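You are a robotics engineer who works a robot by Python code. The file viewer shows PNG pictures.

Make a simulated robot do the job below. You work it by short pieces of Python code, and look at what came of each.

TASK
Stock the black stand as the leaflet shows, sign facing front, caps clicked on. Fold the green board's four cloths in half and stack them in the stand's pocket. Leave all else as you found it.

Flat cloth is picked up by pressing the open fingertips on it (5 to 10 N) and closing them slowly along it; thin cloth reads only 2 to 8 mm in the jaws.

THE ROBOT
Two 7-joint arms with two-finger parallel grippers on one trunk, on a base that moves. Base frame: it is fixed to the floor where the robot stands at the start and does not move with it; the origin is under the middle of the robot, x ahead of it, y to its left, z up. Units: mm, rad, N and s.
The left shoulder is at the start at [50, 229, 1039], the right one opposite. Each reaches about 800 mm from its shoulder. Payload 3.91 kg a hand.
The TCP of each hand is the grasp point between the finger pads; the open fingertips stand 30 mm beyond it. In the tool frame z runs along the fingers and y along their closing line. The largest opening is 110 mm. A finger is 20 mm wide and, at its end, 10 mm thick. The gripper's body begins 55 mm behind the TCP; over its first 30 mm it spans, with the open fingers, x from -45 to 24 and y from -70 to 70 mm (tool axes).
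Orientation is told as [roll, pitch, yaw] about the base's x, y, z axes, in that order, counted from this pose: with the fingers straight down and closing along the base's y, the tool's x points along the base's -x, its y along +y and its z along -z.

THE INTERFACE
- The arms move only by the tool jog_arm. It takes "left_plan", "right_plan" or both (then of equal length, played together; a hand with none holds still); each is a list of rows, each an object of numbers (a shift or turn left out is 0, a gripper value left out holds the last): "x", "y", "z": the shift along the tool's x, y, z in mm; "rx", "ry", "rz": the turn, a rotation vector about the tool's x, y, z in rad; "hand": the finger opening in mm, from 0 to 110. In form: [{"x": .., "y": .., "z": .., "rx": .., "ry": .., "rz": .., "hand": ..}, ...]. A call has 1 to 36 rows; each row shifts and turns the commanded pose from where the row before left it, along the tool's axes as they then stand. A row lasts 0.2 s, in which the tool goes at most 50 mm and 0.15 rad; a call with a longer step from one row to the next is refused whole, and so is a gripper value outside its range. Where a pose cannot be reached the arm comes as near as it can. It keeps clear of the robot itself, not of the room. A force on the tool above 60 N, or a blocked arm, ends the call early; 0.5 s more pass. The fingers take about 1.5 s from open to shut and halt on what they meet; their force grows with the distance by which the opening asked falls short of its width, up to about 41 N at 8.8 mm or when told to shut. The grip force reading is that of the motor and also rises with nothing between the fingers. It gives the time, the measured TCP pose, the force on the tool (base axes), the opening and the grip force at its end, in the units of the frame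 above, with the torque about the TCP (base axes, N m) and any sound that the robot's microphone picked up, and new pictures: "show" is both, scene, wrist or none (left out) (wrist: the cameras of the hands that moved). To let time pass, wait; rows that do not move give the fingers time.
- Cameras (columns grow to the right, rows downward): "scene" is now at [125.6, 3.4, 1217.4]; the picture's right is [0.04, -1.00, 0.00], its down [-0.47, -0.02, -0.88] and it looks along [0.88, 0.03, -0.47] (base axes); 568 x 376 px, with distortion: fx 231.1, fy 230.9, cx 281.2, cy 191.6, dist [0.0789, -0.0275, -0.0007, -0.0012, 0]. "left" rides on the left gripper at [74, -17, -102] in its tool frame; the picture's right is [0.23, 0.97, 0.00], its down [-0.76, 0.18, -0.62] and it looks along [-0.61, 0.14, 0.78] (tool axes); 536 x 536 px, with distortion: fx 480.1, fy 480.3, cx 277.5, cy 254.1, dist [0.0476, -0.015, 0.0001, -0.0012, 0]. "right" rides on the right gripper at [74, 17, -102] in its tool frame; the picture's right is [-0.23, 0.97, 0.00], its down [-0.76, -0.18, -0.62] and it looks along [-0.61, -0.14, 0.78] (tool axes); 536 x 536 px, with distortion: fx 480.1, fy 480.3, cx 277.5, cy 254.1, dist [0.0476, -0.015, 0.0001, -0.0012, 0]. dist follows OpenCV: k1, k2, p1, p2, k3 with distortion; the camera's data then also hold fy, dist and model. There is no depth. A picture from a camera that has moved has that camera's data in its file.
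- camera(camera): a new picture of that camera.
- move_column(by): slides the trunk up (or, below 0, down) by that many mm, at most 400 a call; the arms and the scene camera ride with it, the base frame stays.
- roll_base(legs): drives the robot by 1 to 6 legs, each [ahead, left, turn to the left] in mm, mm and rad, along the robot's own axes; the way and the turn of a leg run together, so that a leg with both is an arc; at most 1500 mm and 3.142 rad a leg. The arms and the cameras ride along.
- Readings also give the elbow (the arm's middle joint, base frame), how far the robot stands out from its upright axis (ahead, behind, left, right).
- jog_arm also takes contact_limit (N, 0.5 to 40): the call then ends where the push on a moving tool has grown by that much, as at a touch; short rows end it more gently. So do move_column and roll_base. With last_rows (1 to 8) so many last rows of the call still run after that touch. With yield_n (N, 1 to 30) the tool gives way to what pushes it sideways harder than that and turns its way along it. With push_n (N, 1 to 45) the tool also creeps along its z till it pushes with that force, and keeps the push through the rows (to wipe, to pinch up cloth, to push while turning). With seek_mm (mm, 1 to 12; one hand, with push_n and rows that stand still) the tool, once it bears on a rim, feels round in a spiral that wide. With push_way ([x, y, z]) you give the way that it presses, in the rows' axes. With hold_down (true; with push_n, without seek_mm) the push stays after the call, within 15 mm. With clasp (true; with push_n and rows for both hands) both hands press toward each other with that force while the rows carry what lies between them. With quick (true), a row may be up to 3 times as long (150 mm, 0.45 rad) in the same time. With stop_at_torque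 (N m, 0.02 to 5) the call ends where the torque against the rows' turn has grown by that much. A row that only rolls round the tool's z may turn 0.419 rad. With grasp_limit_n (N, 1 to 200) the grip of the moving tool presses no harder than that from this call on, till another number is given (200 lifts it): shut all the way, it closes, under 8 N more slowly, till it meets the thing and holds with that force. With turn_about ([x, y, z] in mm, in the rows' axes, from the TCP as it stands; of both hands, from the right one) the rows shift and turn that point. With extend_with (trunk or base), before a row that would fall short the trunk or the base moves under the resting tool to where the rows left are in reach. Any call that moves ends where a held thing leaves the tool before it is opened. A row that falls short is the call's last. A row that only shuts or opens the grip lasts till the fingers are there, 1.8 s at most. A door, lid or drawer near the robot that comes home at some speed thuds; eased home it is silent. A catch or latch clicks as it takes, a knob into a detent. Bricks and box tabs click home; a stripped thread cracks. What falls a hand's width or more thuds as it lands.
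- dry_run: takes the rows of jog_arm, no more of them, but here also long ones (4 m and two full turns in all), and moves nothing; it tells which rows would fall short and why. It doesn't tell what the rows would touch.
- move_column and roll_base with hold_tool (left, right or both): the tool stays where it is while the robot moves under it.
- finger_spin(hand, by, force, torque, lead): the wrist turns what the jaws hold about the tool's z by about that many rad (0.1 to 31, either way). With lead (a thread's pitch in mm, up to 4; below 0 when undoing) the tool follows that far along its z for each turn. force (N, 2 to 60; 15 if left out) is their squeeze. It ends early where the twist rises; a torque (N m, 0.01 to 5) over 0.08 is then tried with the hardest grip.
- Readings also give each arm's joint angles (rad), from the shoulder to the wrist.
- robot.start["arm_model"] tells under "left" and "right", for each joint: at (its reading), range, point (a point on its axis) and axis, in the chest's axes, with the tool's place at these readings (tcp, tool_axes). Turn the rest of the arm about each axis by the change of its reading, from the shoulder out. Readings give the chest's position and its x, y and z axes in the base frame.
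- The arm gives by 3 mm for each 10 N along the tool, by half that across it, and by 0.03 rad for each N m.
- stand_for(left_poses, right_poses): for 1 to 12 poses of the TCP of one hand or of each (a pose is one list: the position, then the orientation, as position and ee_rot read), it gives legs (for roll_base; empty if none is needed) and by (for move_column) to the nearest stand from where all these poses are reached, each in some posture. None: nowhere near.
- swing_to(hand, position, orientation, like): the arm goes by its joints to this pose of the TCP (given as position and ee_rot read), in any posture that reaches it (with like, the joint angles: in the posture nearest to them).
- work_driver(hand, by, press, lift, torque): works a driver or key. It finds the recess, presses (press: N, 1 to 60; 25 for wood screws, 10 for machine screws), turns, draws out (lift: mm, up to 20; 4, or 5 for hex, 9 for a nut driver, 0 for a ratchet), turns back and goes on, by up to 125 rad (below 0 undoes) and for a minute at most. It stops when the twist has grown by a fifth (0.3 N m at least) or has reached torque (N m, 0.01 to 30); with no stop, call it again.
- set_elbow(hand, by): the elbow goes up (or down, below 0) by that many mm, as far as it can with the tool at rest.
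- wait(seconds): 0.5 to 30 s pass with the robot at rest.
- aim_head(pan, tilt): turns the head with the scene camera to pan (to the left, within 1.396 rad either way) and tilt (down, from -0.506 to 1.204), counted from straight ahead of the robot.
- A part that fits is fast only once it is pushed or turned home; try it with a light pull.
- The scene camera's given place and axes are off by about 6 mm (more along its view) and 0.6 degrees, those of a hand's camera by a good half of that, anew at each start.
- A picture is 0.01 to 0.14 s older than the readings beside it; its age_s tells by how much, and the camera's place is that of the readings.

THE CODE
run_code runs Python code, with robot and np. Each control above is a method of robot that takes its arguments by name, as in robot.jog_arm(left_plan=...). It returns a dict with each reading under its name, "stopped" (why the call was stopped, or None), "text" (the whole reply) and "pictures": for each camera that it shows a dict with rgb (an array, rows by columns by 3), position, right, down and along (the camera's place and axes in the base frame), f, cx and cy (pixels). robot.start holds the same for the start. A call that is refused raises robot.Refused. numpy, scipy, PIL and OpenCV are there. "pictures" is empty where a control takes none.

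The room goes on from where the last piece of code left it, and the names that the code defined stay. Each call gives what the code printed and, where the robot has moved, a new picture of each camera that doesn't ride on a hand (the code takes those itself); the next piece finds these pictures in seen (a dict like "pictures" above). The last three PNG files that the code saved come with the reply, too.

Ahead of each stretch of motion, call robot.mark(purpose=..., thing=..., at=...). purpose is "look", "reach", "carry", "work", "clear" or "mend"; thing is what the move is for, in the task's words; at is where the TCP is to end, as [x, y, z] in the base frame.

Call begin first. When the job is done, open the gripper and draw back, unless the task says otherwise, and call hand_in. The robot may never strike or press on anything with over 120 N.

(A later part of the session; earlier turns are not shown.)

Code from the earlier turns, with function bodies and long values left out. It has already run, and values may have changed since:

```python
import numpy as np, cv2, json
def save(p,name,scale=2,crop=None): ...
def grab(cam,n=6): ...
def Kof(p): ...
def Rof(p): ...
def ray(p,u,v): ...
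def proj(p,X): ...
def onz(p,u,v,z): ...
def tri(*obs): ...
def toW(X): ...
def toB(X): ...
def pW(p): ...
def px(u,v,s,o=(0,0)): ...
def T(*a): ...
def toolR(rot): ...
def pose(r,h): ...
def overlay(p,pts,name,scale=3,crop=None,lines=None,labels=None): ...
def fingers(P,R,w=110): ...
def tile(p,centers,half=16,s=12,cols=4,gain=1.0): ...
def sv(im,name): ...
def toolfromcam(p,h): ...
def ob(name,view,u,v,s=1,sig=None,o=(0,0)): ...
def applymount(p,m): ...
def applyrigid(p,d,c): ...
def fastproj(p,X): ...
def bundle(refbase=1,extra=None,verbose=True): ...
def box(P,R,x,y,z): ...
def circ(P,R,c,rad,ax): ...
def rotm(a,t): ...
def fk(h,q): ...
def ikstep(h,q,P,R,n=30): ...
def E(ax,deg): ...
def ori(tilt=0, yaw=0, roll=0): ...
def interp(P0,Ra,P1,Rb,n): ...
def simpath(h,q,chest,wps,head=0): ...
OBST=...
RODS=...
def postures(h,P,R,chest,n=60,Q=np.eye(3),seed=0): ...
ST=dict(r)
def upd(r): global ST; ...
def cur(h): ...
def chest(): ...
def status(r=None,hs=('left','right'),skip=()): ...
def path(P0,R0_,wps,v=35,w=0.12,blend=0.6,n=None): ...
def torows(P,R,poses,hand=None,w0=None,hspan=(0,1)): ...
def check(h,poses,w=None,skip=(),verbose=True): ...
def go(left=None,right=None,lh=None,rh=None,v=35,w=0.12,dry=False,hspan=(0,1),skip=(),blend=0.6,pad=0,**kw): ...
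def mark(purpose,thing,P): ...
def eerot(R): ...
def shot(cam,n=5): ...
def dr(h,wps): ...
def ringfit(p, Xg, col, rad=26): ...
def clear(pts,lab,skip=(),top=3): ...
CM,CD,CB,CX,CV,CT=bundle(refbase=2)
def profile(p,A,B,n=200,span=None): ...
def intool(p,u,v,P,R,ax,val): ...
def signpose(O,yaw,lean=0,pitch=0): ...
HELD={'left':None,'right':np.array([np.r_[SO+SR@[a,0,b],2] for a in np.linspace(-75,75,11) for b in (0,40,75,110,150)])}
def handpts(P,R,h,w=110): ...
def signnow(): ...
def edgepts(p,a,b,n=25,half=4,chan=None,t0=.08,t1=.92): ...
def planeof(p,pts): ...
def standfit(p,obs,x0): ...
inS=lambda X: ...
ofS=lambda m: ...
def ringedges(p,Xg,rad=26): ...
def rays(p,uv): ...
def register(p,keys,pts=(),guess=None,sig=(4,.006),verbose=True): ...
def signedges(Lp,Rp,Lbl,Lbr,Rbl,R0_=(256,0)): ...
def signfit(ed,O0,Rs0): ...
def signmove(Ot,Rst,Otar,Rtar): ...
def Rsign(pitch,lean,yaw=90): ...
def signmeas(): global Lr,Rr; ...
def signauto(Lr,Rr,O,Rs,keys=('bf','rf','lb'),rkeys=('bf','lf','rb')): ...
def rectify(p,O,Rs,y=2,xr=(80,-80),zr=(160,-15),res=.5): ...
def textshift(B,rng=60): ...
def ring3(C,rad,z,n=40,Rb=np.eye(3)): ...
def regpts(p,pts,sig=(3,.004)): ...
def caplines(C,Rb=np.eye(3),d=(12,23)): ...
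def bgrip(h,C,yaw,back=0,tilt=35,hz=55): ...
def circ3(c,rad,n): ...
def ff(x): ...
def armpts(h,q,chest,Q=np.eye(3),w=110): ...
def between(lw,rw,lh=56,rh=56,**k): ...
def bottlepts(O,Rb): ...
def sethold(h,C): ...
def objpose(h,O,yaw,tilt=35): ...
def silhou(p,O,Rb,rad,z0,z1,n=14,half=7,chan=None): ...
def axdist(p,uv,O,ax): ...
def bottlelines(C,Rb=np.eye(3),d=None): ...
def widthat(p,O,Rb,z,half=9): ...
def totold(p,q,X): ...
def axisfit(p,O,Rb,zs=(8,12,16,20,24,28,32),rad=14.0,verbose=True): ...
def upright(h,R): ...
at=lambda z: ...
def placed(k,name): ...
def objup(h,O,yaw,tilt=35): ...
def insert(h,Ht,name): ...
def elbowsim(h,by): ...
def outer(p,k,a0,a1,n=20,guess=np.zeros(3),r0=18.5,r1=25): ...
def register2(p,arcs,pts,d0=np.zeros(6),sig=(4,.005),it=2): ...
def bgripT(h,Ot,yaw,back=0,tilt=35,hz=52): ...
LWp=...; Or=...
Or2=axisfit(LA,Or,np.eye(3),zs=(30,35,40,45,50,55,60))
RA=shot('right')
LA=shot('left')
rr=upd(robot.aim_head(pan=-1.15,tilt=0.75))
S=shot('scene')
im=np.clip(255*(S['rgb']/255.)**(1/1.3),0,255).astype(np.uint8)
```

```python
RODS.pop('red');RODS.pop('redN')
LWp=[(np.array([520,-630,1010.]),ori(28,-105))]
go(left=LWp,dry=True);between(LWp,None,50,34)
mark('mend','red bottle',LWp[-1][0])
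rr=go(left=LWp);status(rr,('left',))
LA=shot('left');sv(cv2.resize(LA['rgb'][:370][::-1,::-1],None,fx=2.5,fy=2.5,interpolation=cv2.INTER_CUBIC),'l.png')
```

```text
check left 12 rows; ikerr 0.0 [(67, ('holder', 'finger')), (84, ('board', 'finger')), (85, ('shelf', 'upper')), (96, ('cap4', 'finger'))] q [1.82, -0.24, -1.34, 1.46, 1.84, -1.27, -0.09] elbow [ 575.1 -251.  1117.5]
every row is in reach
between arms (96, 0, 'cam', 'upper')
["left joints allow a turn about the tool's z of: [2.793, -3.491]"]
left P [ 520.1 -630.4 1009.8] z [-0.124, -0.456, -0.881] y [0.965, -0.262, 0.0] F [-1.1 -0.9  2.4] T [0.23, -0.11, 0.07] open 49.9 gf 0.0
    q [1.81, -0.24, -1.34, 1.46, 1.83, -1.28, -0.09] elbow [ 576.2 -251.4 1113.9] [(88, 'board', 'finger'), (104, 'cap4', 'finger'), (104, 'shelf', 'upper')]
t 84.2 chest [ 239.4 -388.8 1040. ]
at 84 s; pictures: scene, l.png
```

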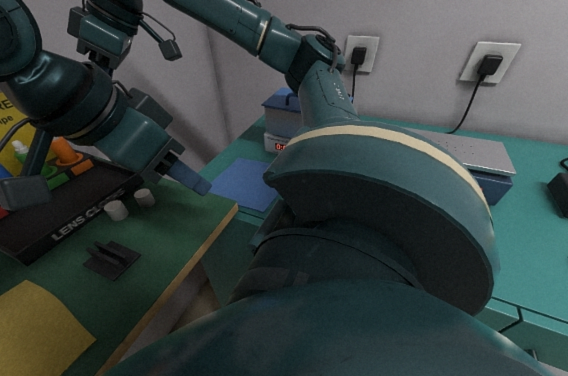

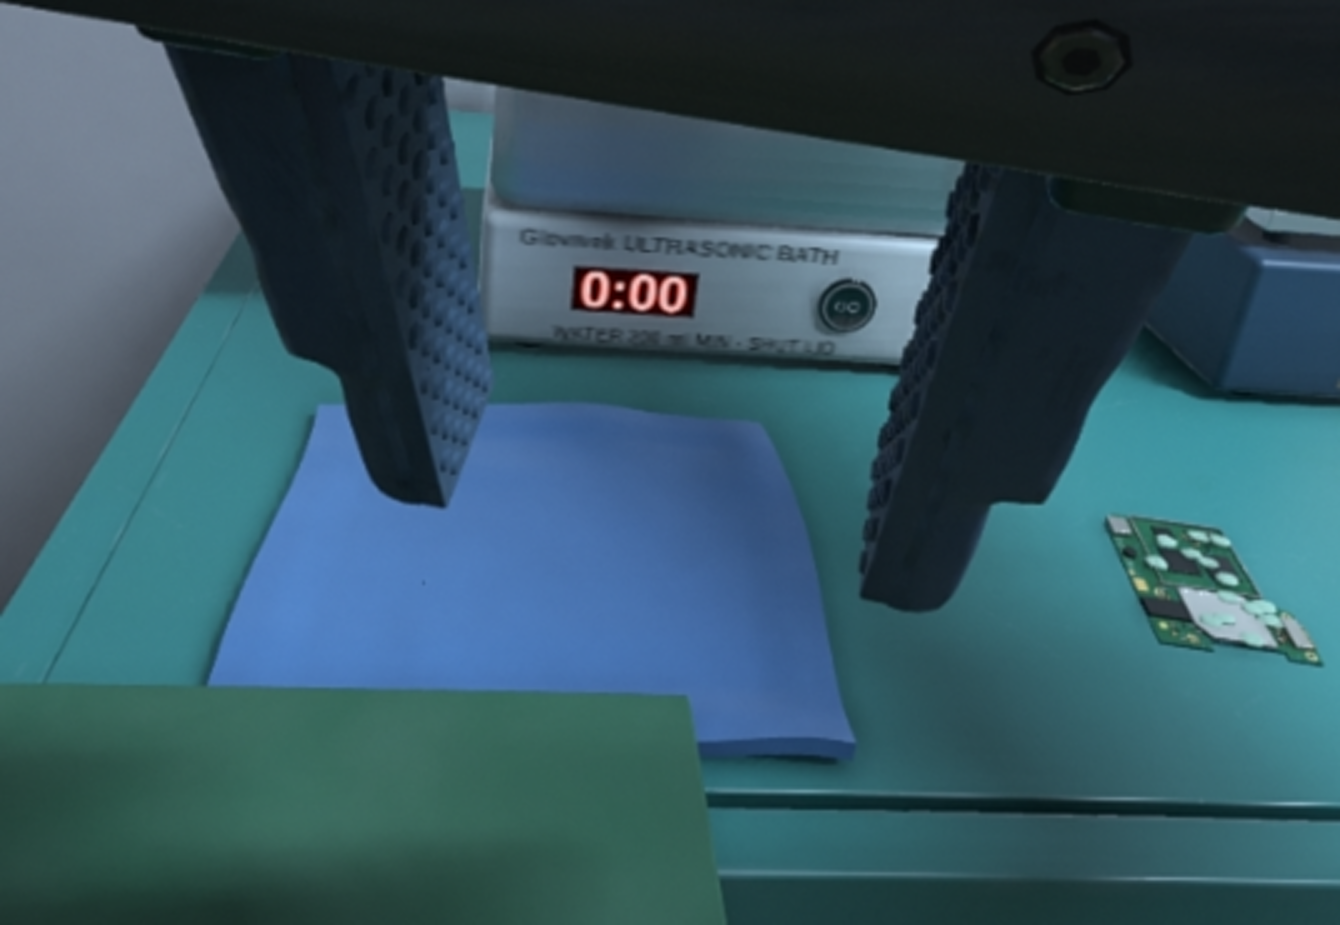

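```python
LWp=[(np.array([480,-640,1020.]),ori(18,-145))]
go(left=LWp,dry=True);between(LWp,None,50,34)
mark('mend','red bottle',LWp[-1][0])
rr=go(left=LWp);status(rr,('left',))
LA=shot('left');sv(cv2.resize(LA['rgb'][:370][::-1,::-1],None,fx=2.5,fy=2.5,interpolation=cv2.INTER_CUBIC),'l.png')
```

```text
check left 8 rows; ikerr 10.3 [(88, ('board', 'finger')), (105, ('shelf', 'upper')), (107, ('cap4', 'finger')), (114, ('holder', 'finger')), (120, ('shelf', 'wrist'))] q [2.26, -0.4, -1.67, 1.19, 2.56, -1.29, -1.02] elbow [ 505.2 -297.  1215.4]
every row is in reach
between arms (102, 6, 'finger', 'upper')
["left joints allow a turn about the tool's z of: [2.094, 0.0]"]
left P [ 484.4 -639.  1019. ] z [-0.246, -0.212, -0.946] y [0.639, -0.769, 0.007] F [-1.2 -1.9  3.3] T [0.32, -0.19, 0.01] open 49.9 gf 0.0
    q [1.98, -0.41, -1.4, 1.2, 2.15, -1.46, -0.78] elbow [ 540.8 -301.  1154.2] [(96, 'board', 'finger'), (112, 'shelf', 'upper'), (136, 'holder', 'finger')]
t 86.0 chest [ 239.5 -388.9 1039.9]
at 86 s; pictures: scene, l.png
```

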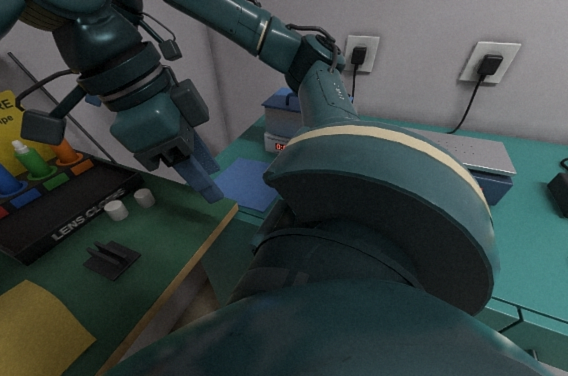

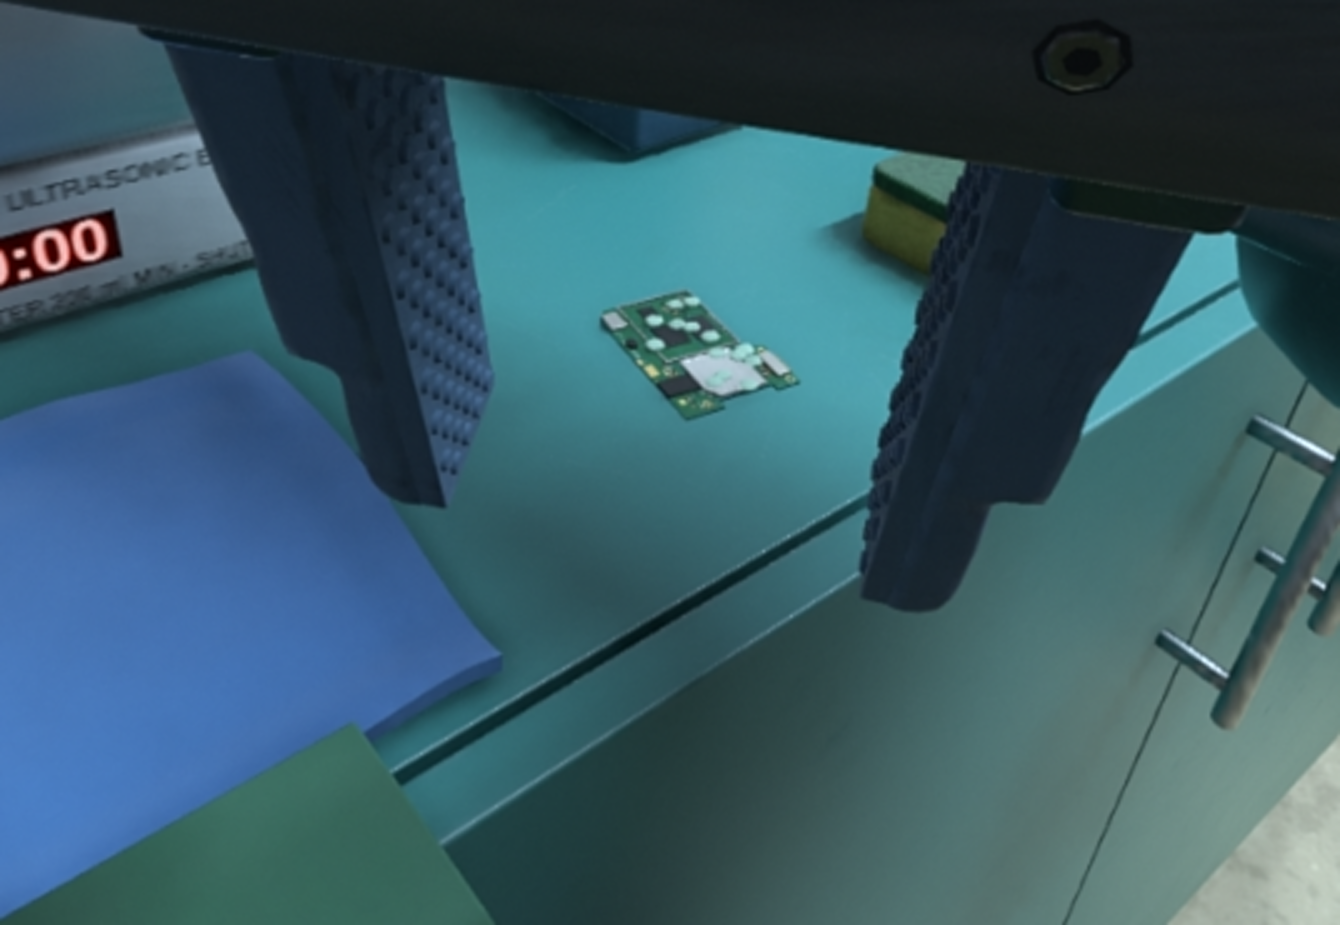

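```python
LWp=[(np.array([452,-520,1000.]),ori(-10,-100))]
go(left=LWp,dry=True);between(LWp,None,50,34)
mark('mend','red bottle',LWp[-1][0])
rr=go(left=LWp);status(rr,('left',))
LA=shot('left');print(LA['position']);im=np.clip(255*(LA['rgb']/255.)**(1/1.3),0,255).astype(np.uint8);sv(cv2.resize(im[:370][::-1,::-1],None,fx=2.5,fy=2.5,interpolation=cv2.INTER_CUBIC),'l.png')
```

```text
check left 9 rows; ikerr 0.0 [(77, ('board', 'finger')), (90, ('holder', 'finger')), (106, ('shelf', 'upper')), (137, ('teal', 'finger')), (139, ('leaflet', 'upper'))] q [2.29, -0.27, -1.55, 1.63, 2.28, -1.55, 0.09] elbow [ 509.5 -262.2 1233.1]
every row is in reach
between arms (79, 8, 'body', 'upper')
["left joints allow a turn about the tool's z of: [3.316, -0.524]"]
left P [ 451.7 -519.6  999.7] z [0.034, 0.167, -0.985] y [0.986, -0.169, 0.005] F [-1.1 -2.7  3.2] T [0.29, -0.08, 0.03] open 49.9 gf 0.0
    q [2.29, -0.27, -1.54, 1.64, 2.27, -1.54, 0.1] elbow [ 509.4 -260.9 1232.9] [(76, 'board', 'finger'), (93, 'holder', 'finger'), (128, 'shelf', 'upper')]
t 88.4 chest [ 239.4 -389.1 1039.6]
[ 447.3 -460.9 1113.1]
at 88 s; pictures: scene, l.png
```

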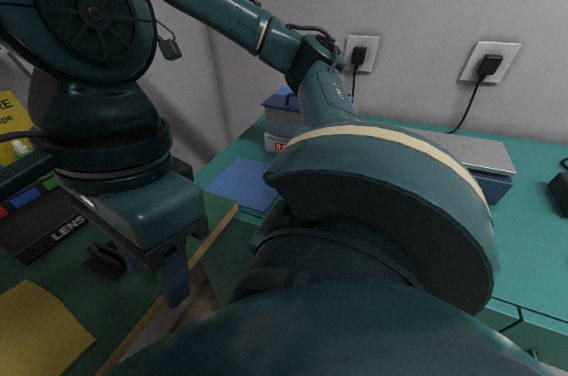

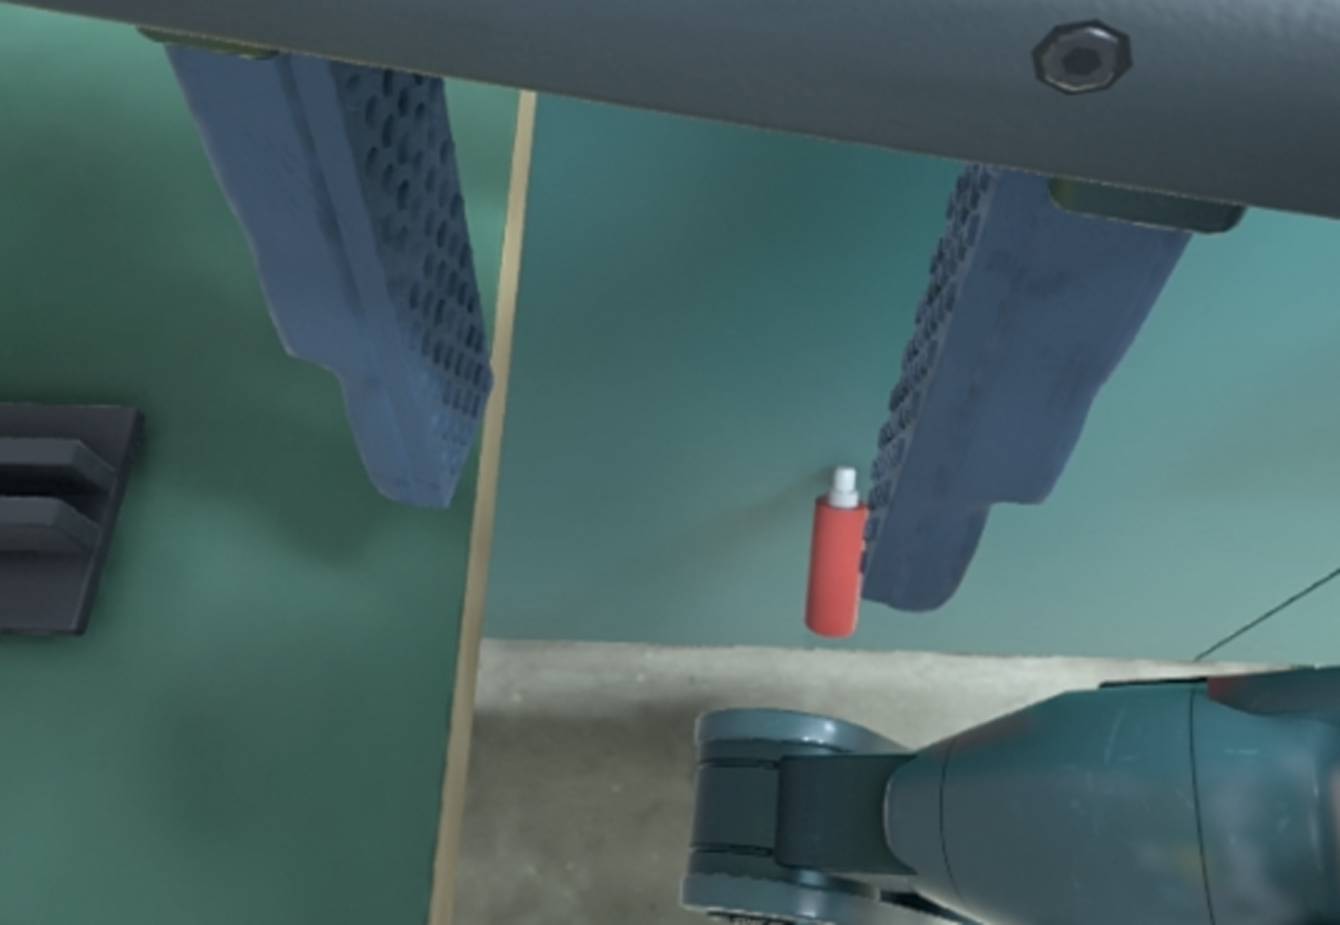

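```python
L2=robot.camera(camera='left');print(L2['text']);L2=applymount(pW(L2['pictures']['left']),CM['left'])
fl=lambda x,y:(535-((x+.5)/2.5-.5),369-((y+.5)/2.5-.5))
save(LA,'a.png',8,(150,90,250,200));save(L2,'b.png',4,(0,0,330,220))
for nm,(x,y) in dict(tip=(845,467),shoulder=(841,507),bottom=(831,625),floorline=(830,648),knee=(690,810),kneeR=(770,715)).items():
    o,d=ray(LA,*fl(x,y));print(nm,np.round(d,3).tolist(),'at v=-712',o+d*(-712-o[1])/d[1],'z=0',o-d*o[2]/d[2],'640',o+d*640)
```

```text
taken
tip [-0.113, -0.356, -0.928] at v=-712 [ 367.9 -712.   459.5] z=0 [ 312.1 -888.5    0. ] 640 [ 375.2 -689.   519.4]
shoulder [-0.11, -0.326, -0.939] at v=-712 [ 362.9 -712.   390.9] z=0 [ 317.1 -847.9    0. ] 640 [ 377.1 -669.8  512.2]
bottom [-0.102, -0.239, -0.966] at v=-712 [ 339.7 -712.    97.1] z=0 [ 329.4 -736.     0. ] 640 [ 381.9 -613.7  495. ]
floorline [-0.101, -0.222, -0.97] at v=-712 [ 332.5 -712.    15.3] z=0 [ 330.9 -715.5    0. ] 640 [ 382.4 -602.9  492.4]
knee [0.004, -0.103, -0.995] at v=-712 [  458.3  -712.  -1321.6] z=0 [ 452.4 -575.7    0. ] 640 [ 450.2 -526.6  476.4]
kneeR [-0.055, -0.172, -0.984] at v=-712 [ 366.5 -712.  -323.8] z=0 [ 384.7 -655.4    0. ] 640 [ 411.9 -570.9  483.6]
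at 88 s; pictures: a.png, b.png
```

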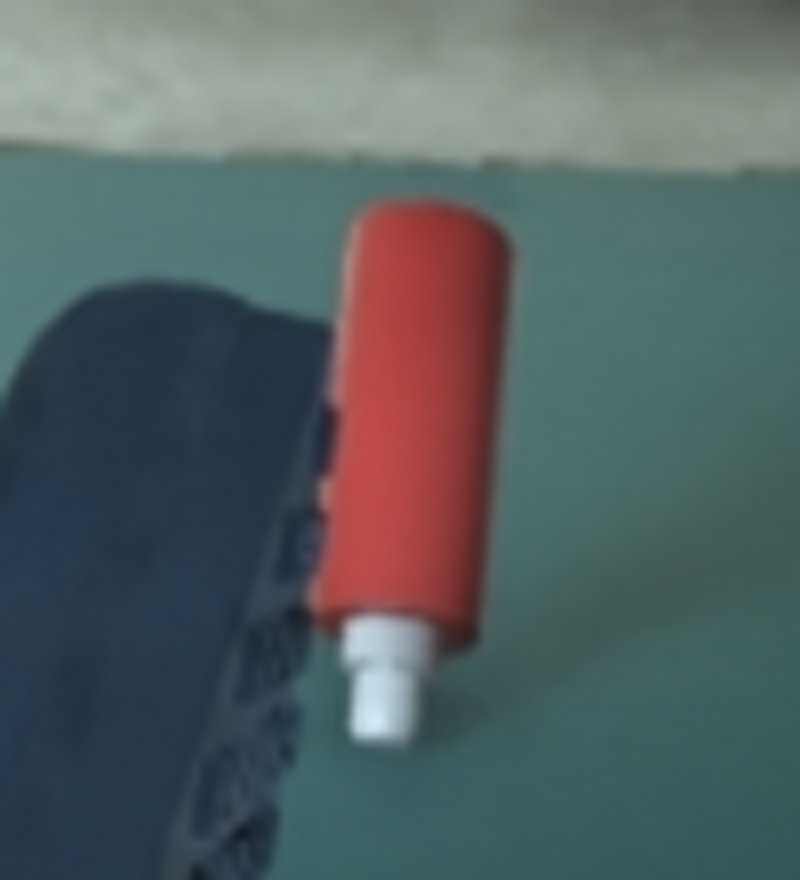

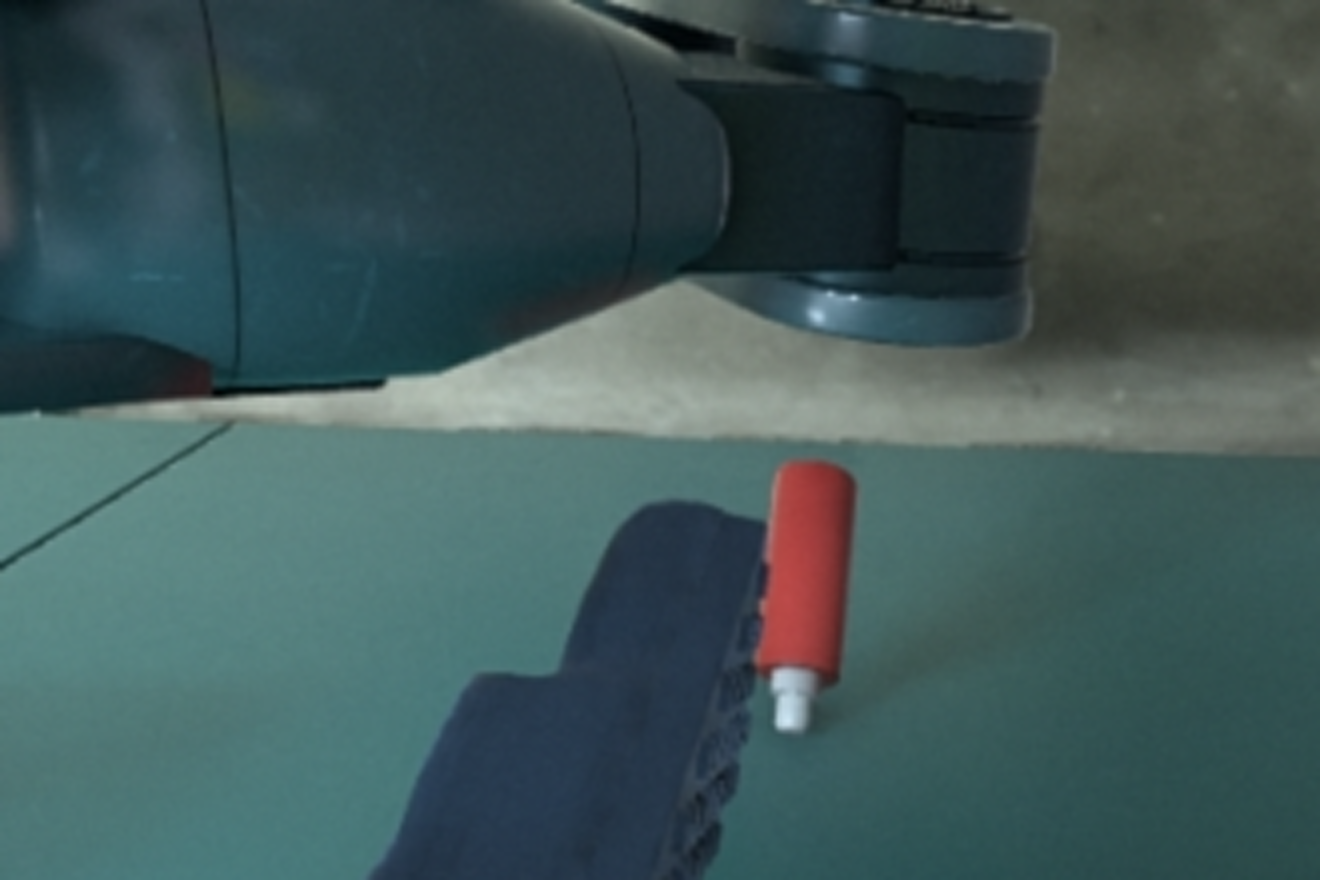

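```python
def sf(h,P,R):
    t=robot.stand_for(**{h+'_poses':[toB(P).tolist()+eerot(R)]})['text'];return t.replace('\n',' ')
for yaw in (-90,90):
    for z in (700,600,520,480,440,400,340,280):
        print(yaw,z,sf('right',[373,-660,z],ori(0,yaw)))
print(dr('right',[(np.array([600,-700,1100.]),ori(0,90)),(np.array([373,-660,480.]),ori(0,90))]))
```

```text
-90 700 legs: [] by: 100.0
-90 600 legs: [] by: 0.0
-90 520 legs: [[0.0, 75.0, 0.0]] by: 0.0
-90 480 legs: [[0.0, 75.0, 0.0]] by: 0.0
-90 440 legs: [[0.0, 75.0, 0.0]] by: 0.0
-90 400 legs: [[0.0, 75.0, 0.0]] by: 0.0
-90 340 legs: [[-75.0, 75.0, 0.0]] by: -100.0
-90 280 legs: [[-75.0, 75.0, 0.0]] by: -200.0
90 700 legs: [] by: 100.0
90 600 legs: [] by: 0.0
90 520 legs: [] by: 0.0
90 480 legs: [] by: 100.0
90 440 legs: [[0.0, 75.0, 0.0]] by: 0.0
90 400 legs: [[0.0, 75.0, 0.0]] by: 0.0
90 340 legs: [[0.0, 75.0, 0.0]] by: -100.0
90 280 legs: [[0.0, 75.0, 0.0]] by: -100.0
right hand would fall short: row 2 (row 2: joint 4 at its end (1 is at the shoulder); short by 389.0 mm and 0.0 rad; the last pose is in reach with the trunk moved by 100.0 mm; with extend_with the robot looks for a place from which the rows are in reach)
at 88 s; pictures: scene
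```

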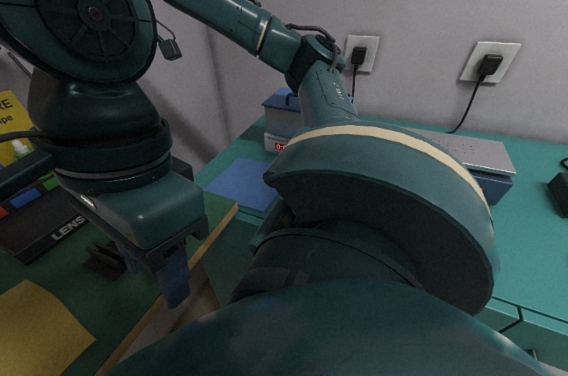

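```python
import time; t0=time.time()
def okhere(P,R): return sf('right',P,R).strip()=='legs: [] by: 0.0'
Rr_=ori(45,90)
for u in (373,):
    for z in (700,620,560,500,460,420,380,340):
        lo,hi=-760,-540
        pz=lambda v:np.array([u,v,z])-Rr_[:,2]*30
        if not okhere(pz(lo),Rr_): print(u,z,'not even far');continue
        for _ in range(5):
            m=(lo+hi)/2
            if okhere(pz(m),Rr_): lo=m
            else: hi=m
        print(u,z,'tip v limit',lo,round(time.time()-t0))
```

```text
373 700 tip v limit -567.5 3
373 620 tip v limit -595.0 7
373 560 tip v limit -595.0 11
373 500 tip v limit -595.0 14
373 460 not even far
373 420 not even far
373 380 not even far
373 340 not even far
at 88 s; pictures: scene
```

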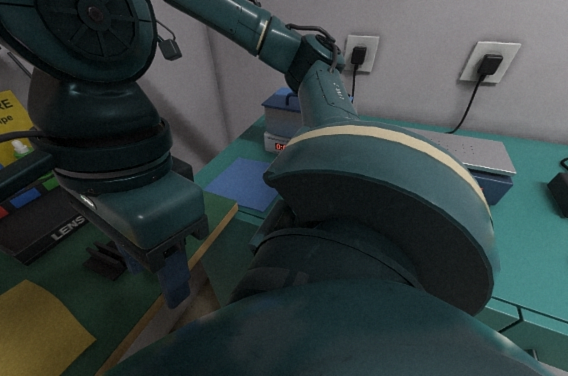

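```python
Rr_=ori(22,90)
for u in (373,300,440):
    for z in (560,500,460,430,400,360,320):
        pz=lambda v:np.array([u,v,z])-Rr_[:,2]*30
        res=''.join('o' if okhere(pz(v),Rr_) else '.' for v in range(-720,-570,20))
        print(u,z,res,round(time.time()-t0))
    if time.time()-t0>150:break
print(list(range(-720,-570,20)))
```

```text
373 560 ooooooo. 33
373 500 ooooooo. 38
373 460 ooooooo. 43
373 430 ooo..... 46
373 400 ooo..... 51
373 360 ........ 55
373 320 ........ 59
300 560 ooooooo. 63
300 500 ooooooo. 67
300 460 ooooooo. 71
300 430 oo...... 76
300 400 oo...... 81
300 360 ........ 85
300 320 ........ 89
440 560 ooooooo. 94
440 500 ooooooo. 100
440 460 ooooooo. 105
440 430 ooooo... 110
440 400 .oooo... 114
440 360 ........ 118
440 320 ........ 122
[-720, -700, -680, -660, -640, -620, -600, -580]
at 88 s; pictures: scene
```

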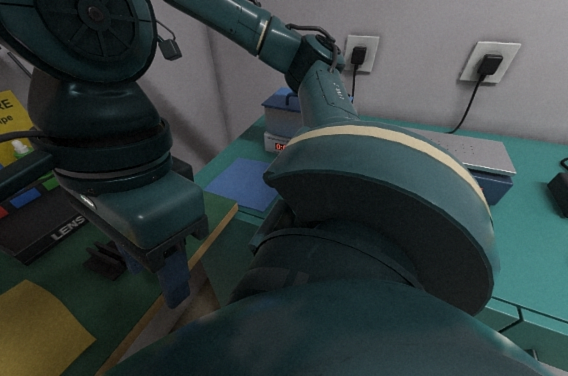

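```python
def sfm(ps): return robot.stand_for(right_poses=[toB(P).tolist()+eerot(R) for P,R in ps])['text'].replace('\n',' ')
HI={}
for by in (100,200):
    hi=(np.array([289,-700,1039+by+765.]),ori(180,0));HI[by]=hi;print(by,sfm([hi]))
for by in (100,200):
    for v,z,t in ((-660,460,0),(-660,480,0),(-650,460,-4),(-660,520,0),(-660,580,0),(-660,660,0),(-670,470,0)):
        print(by,v,z,t,sfm([HI[by],(np.array([373,v,z]),ori(t,-90))]))
```

```text
100 legs: [] by: 200.0
200 legs: [] by: 200.0
100 -660 460 0 legs: None by: None
100 -660 480 0 legs: None by: None
100 -650 460 -4 legs: None by: None
100 -660 520 0 legs: [[0.0, 75.0, 0.0]] by: 200.0
100 -660 580 0 legs: [[0.0, 75.0, 0.0]] by: 200.0
100 -660 660 0 legs: [[0.0, 75.0, 0.0]] by: 200.0
100 -670 470 0 legs: None by: None
200 -660 460 0 legs: None by: None
200 -660 480 0 legs: None by: None
200 -650 460 -4 legs: None by: None
200 -660 520 0 legs: None by: None
200 -660 580 0 legs: None by: None
200 -660 660 0 legs: None by: None
200 -670 470 0 legs: None by: None
at 88 s; pictures: scene
```

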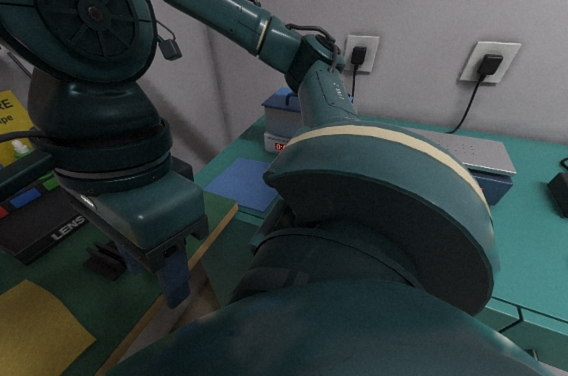

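```python
def okany(P,R):
    t=sf('right',P,R).strip();return t.startswith('legs: [] by')
def handv(P,R,w=44):
    HELD['right']=None;pts,lab=handpts(P,R,'right',w);bump=np.array([[-38,y,z,7] for y in (-12,12) for z in (-68,-95)],float);bump[:,:3]=bump[:,:3]@R.T+P;pts=np.vstack([pts,bump]);return (pts[:,1]-pts[:,3]).min(),(pts[:,1]+pts[:,3]).max()
t0=time.time()
for yaw,tilt,roll in ((-90,0,0),(-60,0,0),(-120,0,0),(-45,0,0),(-135,0,0),(0,0,0),(180,0,0),(-90,0,35),(-90,0,-35),(-90,0,50),(-90,0,-50)):
    R=ori(tilt,yaw,roll);lo,hi=-740,-600;pz=lambda v:np.array([372,v,462.])-R[:,2]*15
    if not okany(pz(lo),R): print(yaw,tilt,roll,'no');continue
    for _ in range(5):
        m=(lo+hi)/2
        if okany(pz(m),R): lo=m
        else: hi=m
    print(yaw,tilt,roll,'z',np.round(R[:,2],2).tolist(),'v limit',lo,'hand spans',np.round(handv(pz(lo),R)),round(time.time()-t0))
```

```text
-90 0 0 z [0.0, 0.0, -1.0] v limit -683.125 hand spans [-728. -578.] 3
-60 0 0 z [0.0, 0.0, -1.0] v limit -683.125 hand spans [-730. -580.] 6
-120 0 0 z [0.0, 0.0, -1.0] v limit -683.125 hand spans [-730. -598.] 10
-45 0 0 z [0.0, 0.0, -1.0] v limit -674.375 hand spans [-729. -580.] 14
-135 0 0 z [0.0, 0.0, -1.0] v limit -683.125 hand spans [-738. -614.] 16
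0 0 0 z [0.0, 0.0, -1.0] v limit -683.125 hand spans [-742. -624.] 20
180 0 0 z [0.0, 0.0, -1.0] v limit -683.125 hand spans [-742. -624.] 23
-90 0 35 z [0.57, 0.0, -0.82] v limit -687.5 hand spans [-732. -582.] 25
-90 0 -35 z [-0.57, -0.0, -0.82] v limit -683.125 hand spans [-728. -578.] 30
-90 0 50 z [0.77, 0.0, -0.64] v limit -691.875 hand spans [-737. -587.] 32
-90 0 -50 z [-0.77, -0.0, -0.64] v limit -665.625 hand spans [-711. -561.] 35
at 88 s; pictures: scene
```

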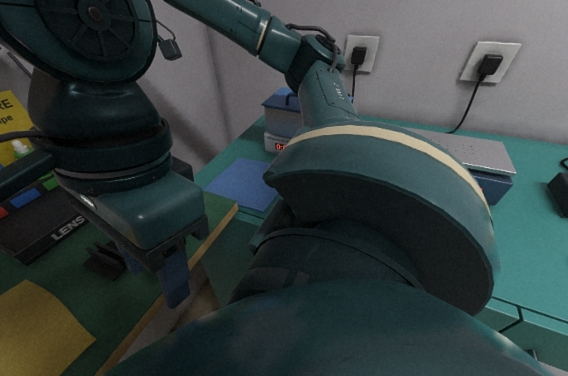

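```python
LA1=LA
for P,R in (([425,-600,965],ori(-22,-10)),([430,-590,965],ori(-20,-40)),([440,-590,960],ori(-20,-60)),([435,-570,960],ori(-20,-40))):
    W_=[(np.array(P,float),R)];print(P,'cam',np.array(P)+R@[74,-17,-102]);go(left=W_,dry=True);between(W_,None,50,34)
```

```text
[425, -600, 965] cam [ 392.1 -611.5 1087.3]
check left 15 rows; ikerr 20.7 [(62, ('board', 'finger')), (93, ('holder', 'finger')), (109, ('shelf', 'upper')), (112, ('teal', 'finger')), (144, ('leaflet', 'upper'))] q [1.95, -0.39, -1.5, 1.36, 2.27, -1.48, 1.65] elbow [ 547.9 -296.3 1143.3]
left hand would fall short: row 7, 8, 9, 10, 11, 12, 13, 14 (row 7: the arm would meet the robot's body; short by 6.0 mm and 0.105 rad; no clear posture reaches the last pose from here; it does with the base -71.0 mm ahead and -71.0 to the left; it does with the tool turned by [-0.244, -0.035, 0.105] rad about the base axes; with extend_with the robot looks for a place from which the rows are in reach)
between arms (52, 14, 'cam', 'upper')
[430, -590, 965] cam [ 392.5 -580.7 1086.2]
check left 11 rows; ikerr 45.7 [(55, ('board', 'finger')), (79, ('holder', 'finger')), (120, ('shelf', 'upper')), (131, ('teal', 'finger')), (157, ('leaflet', 'upper'))] q [2.19, -0.38, -1.67, 1.33, 2.46, -1.44, 1.08] elbow [ 518.9 -292.7 1200.6]
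left hand would fall short: row 5, 6, 7, 8, 9, 10, 11 (row 5: the arm would meet the robot's body; short by 9.0 mm and 0.105 rad; no clear posture reaches the last pose from here; it does with the base -71.0 mm ahead and -71.0 to the left; it does with the tool turned by [-0.227, 0.087, 0.087] rad about the base axes; with extend_with the robot looks for a place from which the rows are in reach)
between arms (60, 3, 'body', 'upper')
[440, -590, 960] cam [ 408.  -568.5 1081.2]
check left 8 rows; ikerr 58.6 [(55, ('holder', 'finger')), (56, ('board', 'finger')), (123, ('shelf', 'upper')), (136, ('cap4', 'finger')), (139, ('cap3', 'finger'))] q [2.2, -0.39, -1.68, 1.3, 2.4, -1.5, 0.78] elbow [ 516.5 -294.7 1202.3]
left hand would fall short: row 4, 5, 6, 7, 8 (row 4: the arm would meet the robot's body; short by 13.0 mm and 0.105 rad; no clear posture reaches the last pose from here; it does with the base -71.0 mm ahead and -71.0 to the left; it does with the tool turned by [-0.367, 0.332, 0.175] rad about the base axes; with extend_with the robot looks for a place from which the rows are in reach)
between arms (61, 2, 'body', 'upper')
[435, -570, 960] cam [ 397.5 -560.7 1081.2]
check left 11 rows; ikerr 19.5 [(47, ('board', 'finger')), (89, ('holder', 'finger')), (110, ('shelf', 'upper')), (135, ('teal', 'finger')), (145, ('leaflet', 'upper'))] q [1.94, -0.4, -1.49, 1.38, 2.2, -1.65, 1.18] elbow [ 547.4 -298.4 1141.7]
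left hand would fall short: row 7, 8, 9, 10 (row 7: the arm would meet the robot's body; short by 7.0 mm and 0.105 rad; no clear posture reaches the last pose from here; it does with the base -71.0 mm ahead and -71.0 to the left; it does with the tool turned by [-0.227, 0.087, 0.087] rad about the base axes; with extend_with the robot looks for a place from which the rows are in reach)
between arms (62, 5, 'body', 'upper')
at 88 s; pictures: scene
```

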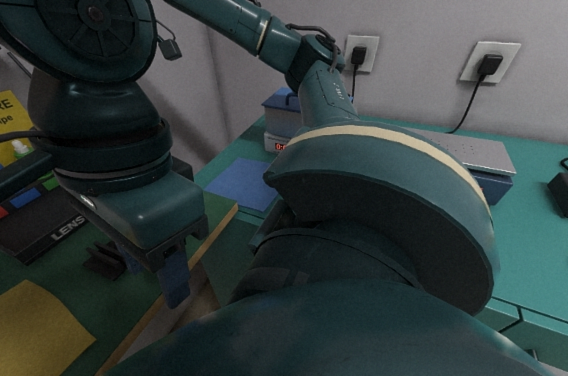

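```python
W_=[(np.array([478,-410,985.]),ori(4,-100))];go(left=W_,dry=True)
mark('mend','red bottle',W_[-1][0])
rr=go(left=W_,lh=80);status(rr,('left',))
LA2=shot('left',10);print(LA2['position']);uv=proj(LA2,[373,-660,450])[0];print(uv)
save(LA2,'l.png',2,(0,0,536,370));sv(np.hstack([tile(LA2,[uv],half=45,s=8,cols=1,gain=1.2),tile(LA1,[(201,148)],half=45,s=8,cols=1,gain=1.2)]),'a.png')
```

```text
check left 5 rows; ikerr 0.0 [(62, ('board', 'finger')), (71, ('fan', 'upper')), (85, ('holder', 'finger')), (102, ('shelf', 'upper')), (139, ('leaflet', 'upper'))] q [2.18, 0.24, -1.57, 2.12, 2.15, -1.33, 0.08] elbow [ 539.4 -104.9 1214.7]
every row is in reach
["left joints allow a turn about the tool's z of: [3.316, -3.491]"]
left P [ 478.  -410.2  984.5] z [-0.012, -0.067, -0.998] y [0.985, -0.174, 0.0] F [-1.1 -2.   3. ] T [0.28, -0.11, 0.04] open 79.9 gf 0.0
    q [2.18, 0.24, -1.57, 2.12, 2.15, -1.33, 0.08] elbow [ 539.1 -105.6 1216. ] [(62, 'board', 'finger'), (72, 'fan', 'upper'), (95, 'holder', 'finger')]
t 89.8 chest [ 239.5 -389.  1040.1]
[ 478.9 -326.8 1081.8]
[203.4 123.3]
at 90 s; pictures: scene, l.png, a.png
```

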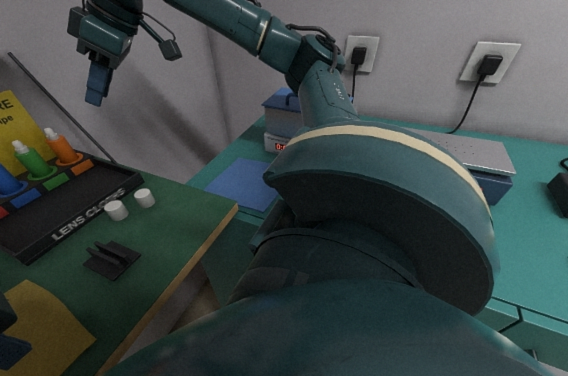

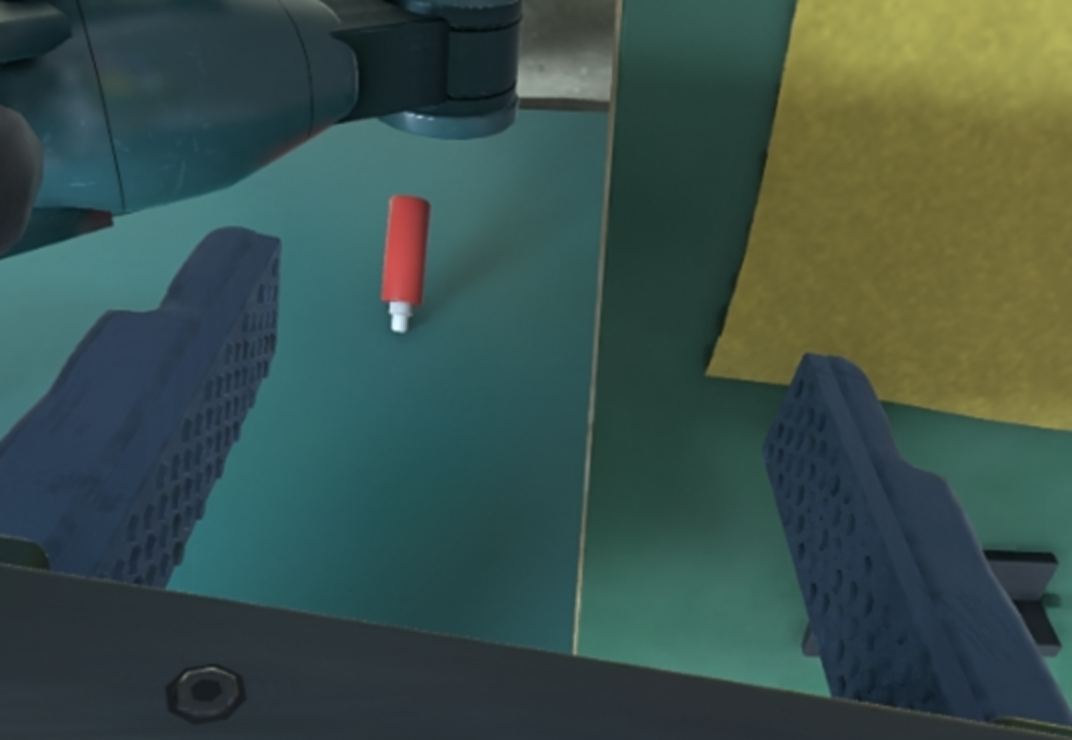

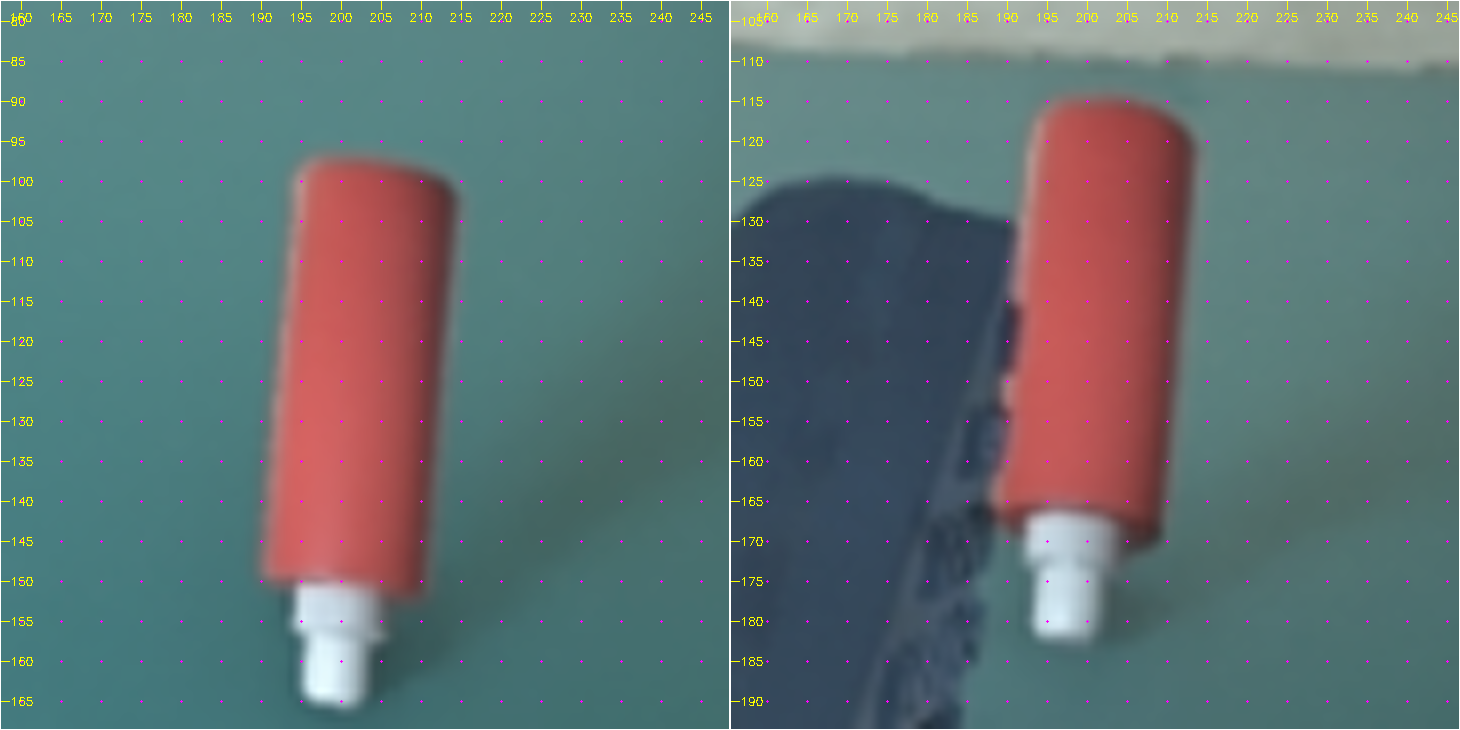

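```python
tip=tri((LA2,199,165.7),(LA1,197.2,181.5));sh=tri((LA2,200,150.8),(LA1,198.7,168.5));bot=tri((LA2,204.5,99),(LA1,203.6,118));print(tip,sh,bot)
ax=tip[0]-bot[0];print(np.linalg.norm(ax),ax/np.linalg.norm(ax)*100,np.degrees(np.arcsin(ax[2]/np.linalg.norm(ax))))
ctr=toW(ST['robot x, y, heading'][:2]+[0]);print(ctr,[np.linalg.norm((x[0]-ctr)[:2]) for x in (tip,sh,bot)])
print('knee',tri((LA2,)+px(517,115,2),(LA1,)+px(1030,300,4)))
```

```text
(array([ 374.4, -689. ,  515.6]), [0.3, 0.3]) (array([ 373.8, -678.8,  494. ]), [0.8, 0.8]) (array([ 377.9, -621.9,  454. ]), [0.6, 0.6])
91.14136013597644 [ -3.8 -73.7  67.5] 42.47062569055675
[ 237.7 -388.7    0. ] [np.float64(329.90162146817784), np.float64(320.36079387807956), np.float64(272.01910522954273)]
knee (array([ 449. , -565.1,  444.4]), [0.3, 0.3])
at 90 s; pictures: none, as the robot has not moved
```

```python
Pc,Rc=cur('left');tcam=Rc.T@(LA2['position']-Pc);Mcam=Rof(LA2)@Rc
def camfrom(P,z,y):
    z=np.array(z,float);z/=np.linalg.norm(z);y=np.array(y,float);y-=z*(y@z);y/=np.linalg.norm(y);R=np.c_[np.cross(y,z),y,z]
    q=dict(LA2);q['position']=np.array(P)+R@tcam;q['right'],q['down'],q['along']=Mcam@R.T;return q
K1=camfrom([520.1,-630.4,1009.8],[-.124,-.456,-.881],[.965,-.262,0]);K2=camfrom([484.4,-639,1019],[-.246,-.212,-.946],[.639,-.769,.007])
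print('board corner',onz(K1,*fl(689,697),892),onz(K2,*fl(353,724),892),CX['bFR'])
print('pcb',tri((K1,)+fl(1105,517),(K2,)+fl(601,317)),tri((K1,)+fl(1322,664),(K2,)+fl(800,381)),'cloth',tri((K1,)+fl(855,742),(K2,)+fl(502,655)))
for z in (845,852,858):
    print(z,'outer edge',[onz(K1,*fl(*a),z) for a in ((722,878),(1340,880))],[onz(K2,*fl(*a),z) for a in ((440,845),(860,572),(1255,325))],'scene',onz(CV['S5'],*px(1240,826,3),z),onz(CV['S5'],*px(1385,1000,3),z))
for v in (-697,-703,-710):
    print(v,[ (lambda o,d:o+d*(v-o[1])/d[1])(*ray(K2,*fl(*a))) for a in ((1252,425),(1162,638),(1062,924))])
print('door bottom edge',[(lambda o,d:o+d*(z-o[2])/d[2])(*ray(LA2,*px(560,110,2))) for z in (0,30,60,100)],onz(LA2,*px(560,99,2),0),'LA1',[onz(LA1,*fl(600,643),z) for z in (0,30,60,100)])
```

```text
board corner [ 494.6 -704.6  892. ] [ 495.1 -704.4  892. ] [ 493.9 -704.4  888.1]
pcb (array([ 344.8, -824.3,  862.5]), [0.0, 0.0]) (array([ 310.3, -762.8,  860.5]), [0.2, 0.2]) cloth (array([ 452.1, -718.7,  868.3]), [0.1, 0.1])
845 outer edge [array([ 481.6, -702. ,  845. ]), array([ 336. , -706.9,  845. ])] [array([ 479.6, -699.7,  845. ]), array([ 342.5, -702.7,  845. ]), array([ 117.2, -706.3,  845. ])] scene [ 502.9 -703.3  845. ] [ 411. -701.  845.]
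852 outer edge [array([ 483.4, -696. ,  852. ]), array([ 342.4, -700.8,  852. ])] [array([ 481.7, -695.8,  852. ]), array([ 348.6, -698.7,  852. ]), array([ 129.7, -702.2,  852. ])] scene [ 499.8 -697.8  852. ] [ 409.6 -695.5  852. ]
858 outer edge [array([ 484.9, -690.9,  858. ]), array([ 347.9, -695.6,  858. ])] [array([ 483.6, -692.4,  858. ]), array([ 353.8, -695.3,  858. ]), array([ 140.4, -698.7,  858. ])] scene [ 497.1 -693.1  858. ] [ 408.5 -690.8  858. ]
-697 [array([ 103.3, -697. ,  795.7]), array([  97.5, -697. ,  664.8]), array([  54.9, -697. ,  383. ])]
-703 [array([  83.3, -703. ,  782.7]), array([  77.2, -703. ,  645.9]), array([  32.7, -703. ,  351.7])]
-710 [array([  59.9, -710. ,  767.4]), array([  53.5, -710. ,  623.9]), array([   6.9, -710. ,  315.1])]
door bottom edge [array([ 475.8, -723.2,    0. ]), array([ 475.9, -712.2,   30. ]), array([ 476. , -701.2,   60. ]), array([ 476.1, -686.6,  100. ])] [ 475.2 -711.6    0. ] LA1 [array([ 538.7, -709.9,    0. ]), array([ 536.2, -703.2,   30. ]), array([ 533.8, -696.5,   60. ]), array([ 530.5, -687.5,  100. ])]
at 90 s; pictures: none, as the robot has not moved
```

```python
OBST['teal']=([-600,-1400,0],[668,-696,862]);OBST['handles']=([0,-700,600],[125,-655,830]);OBST['board']=([492,-706,864],[905,-94,892])
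mark('mend','red bottle',cur('right')[0])
rr=upd(robot.move_column(by=240,hold_tool='both'));status(rr);print(ST['trunk travel left (down, up)'],ST['stands out'])
LA3=shot('left');save(LA3,'l.png',2,(0,0,536,370))
```

```text
left P [ 478.2 -410.3  984.1] z [-0.017, -0.066, -0.998] y [0.985, -0.174, -0.005] F [-1.1 -2.2  2.9] T [0.3, -0.09, 0.05] open 79.9 gf 0.0
    q [1.82, -0.0, -2.13, 2.16, 1.45, -0.9, 0.38] elbow [ 592.2 -177.  1345. ] [(61, 'board', 'finger'), (73, 'leaflet', 'upper'), (86, 'shelf', 'upper')]
right P [ 755.4 -724.4 1055.2] z [0.437, 0.369, -0.82] y [-0.645, 0.764, 0.0] F [-1.2  0.9 -0.6] T [-0.07, -0.16, -0.08] open 33.8 gf 0.0
    q [1.38, 1.28, -1.55, 1.73, 1.67, -0.83, -0.32] elbow [ 397.9 -908.2 1258.2] [(79, 'rodR', 'finger'), (98, 'orangeN', 'finger'), (102, 'shelf', 'body')]
t 93.9 chest [ 239.5 -389.1 1279. ]
[-500.0, 3.0] [550.0, 300.0, 300.0, 580.0]
at 94 s; pictures: scene, l.png
```

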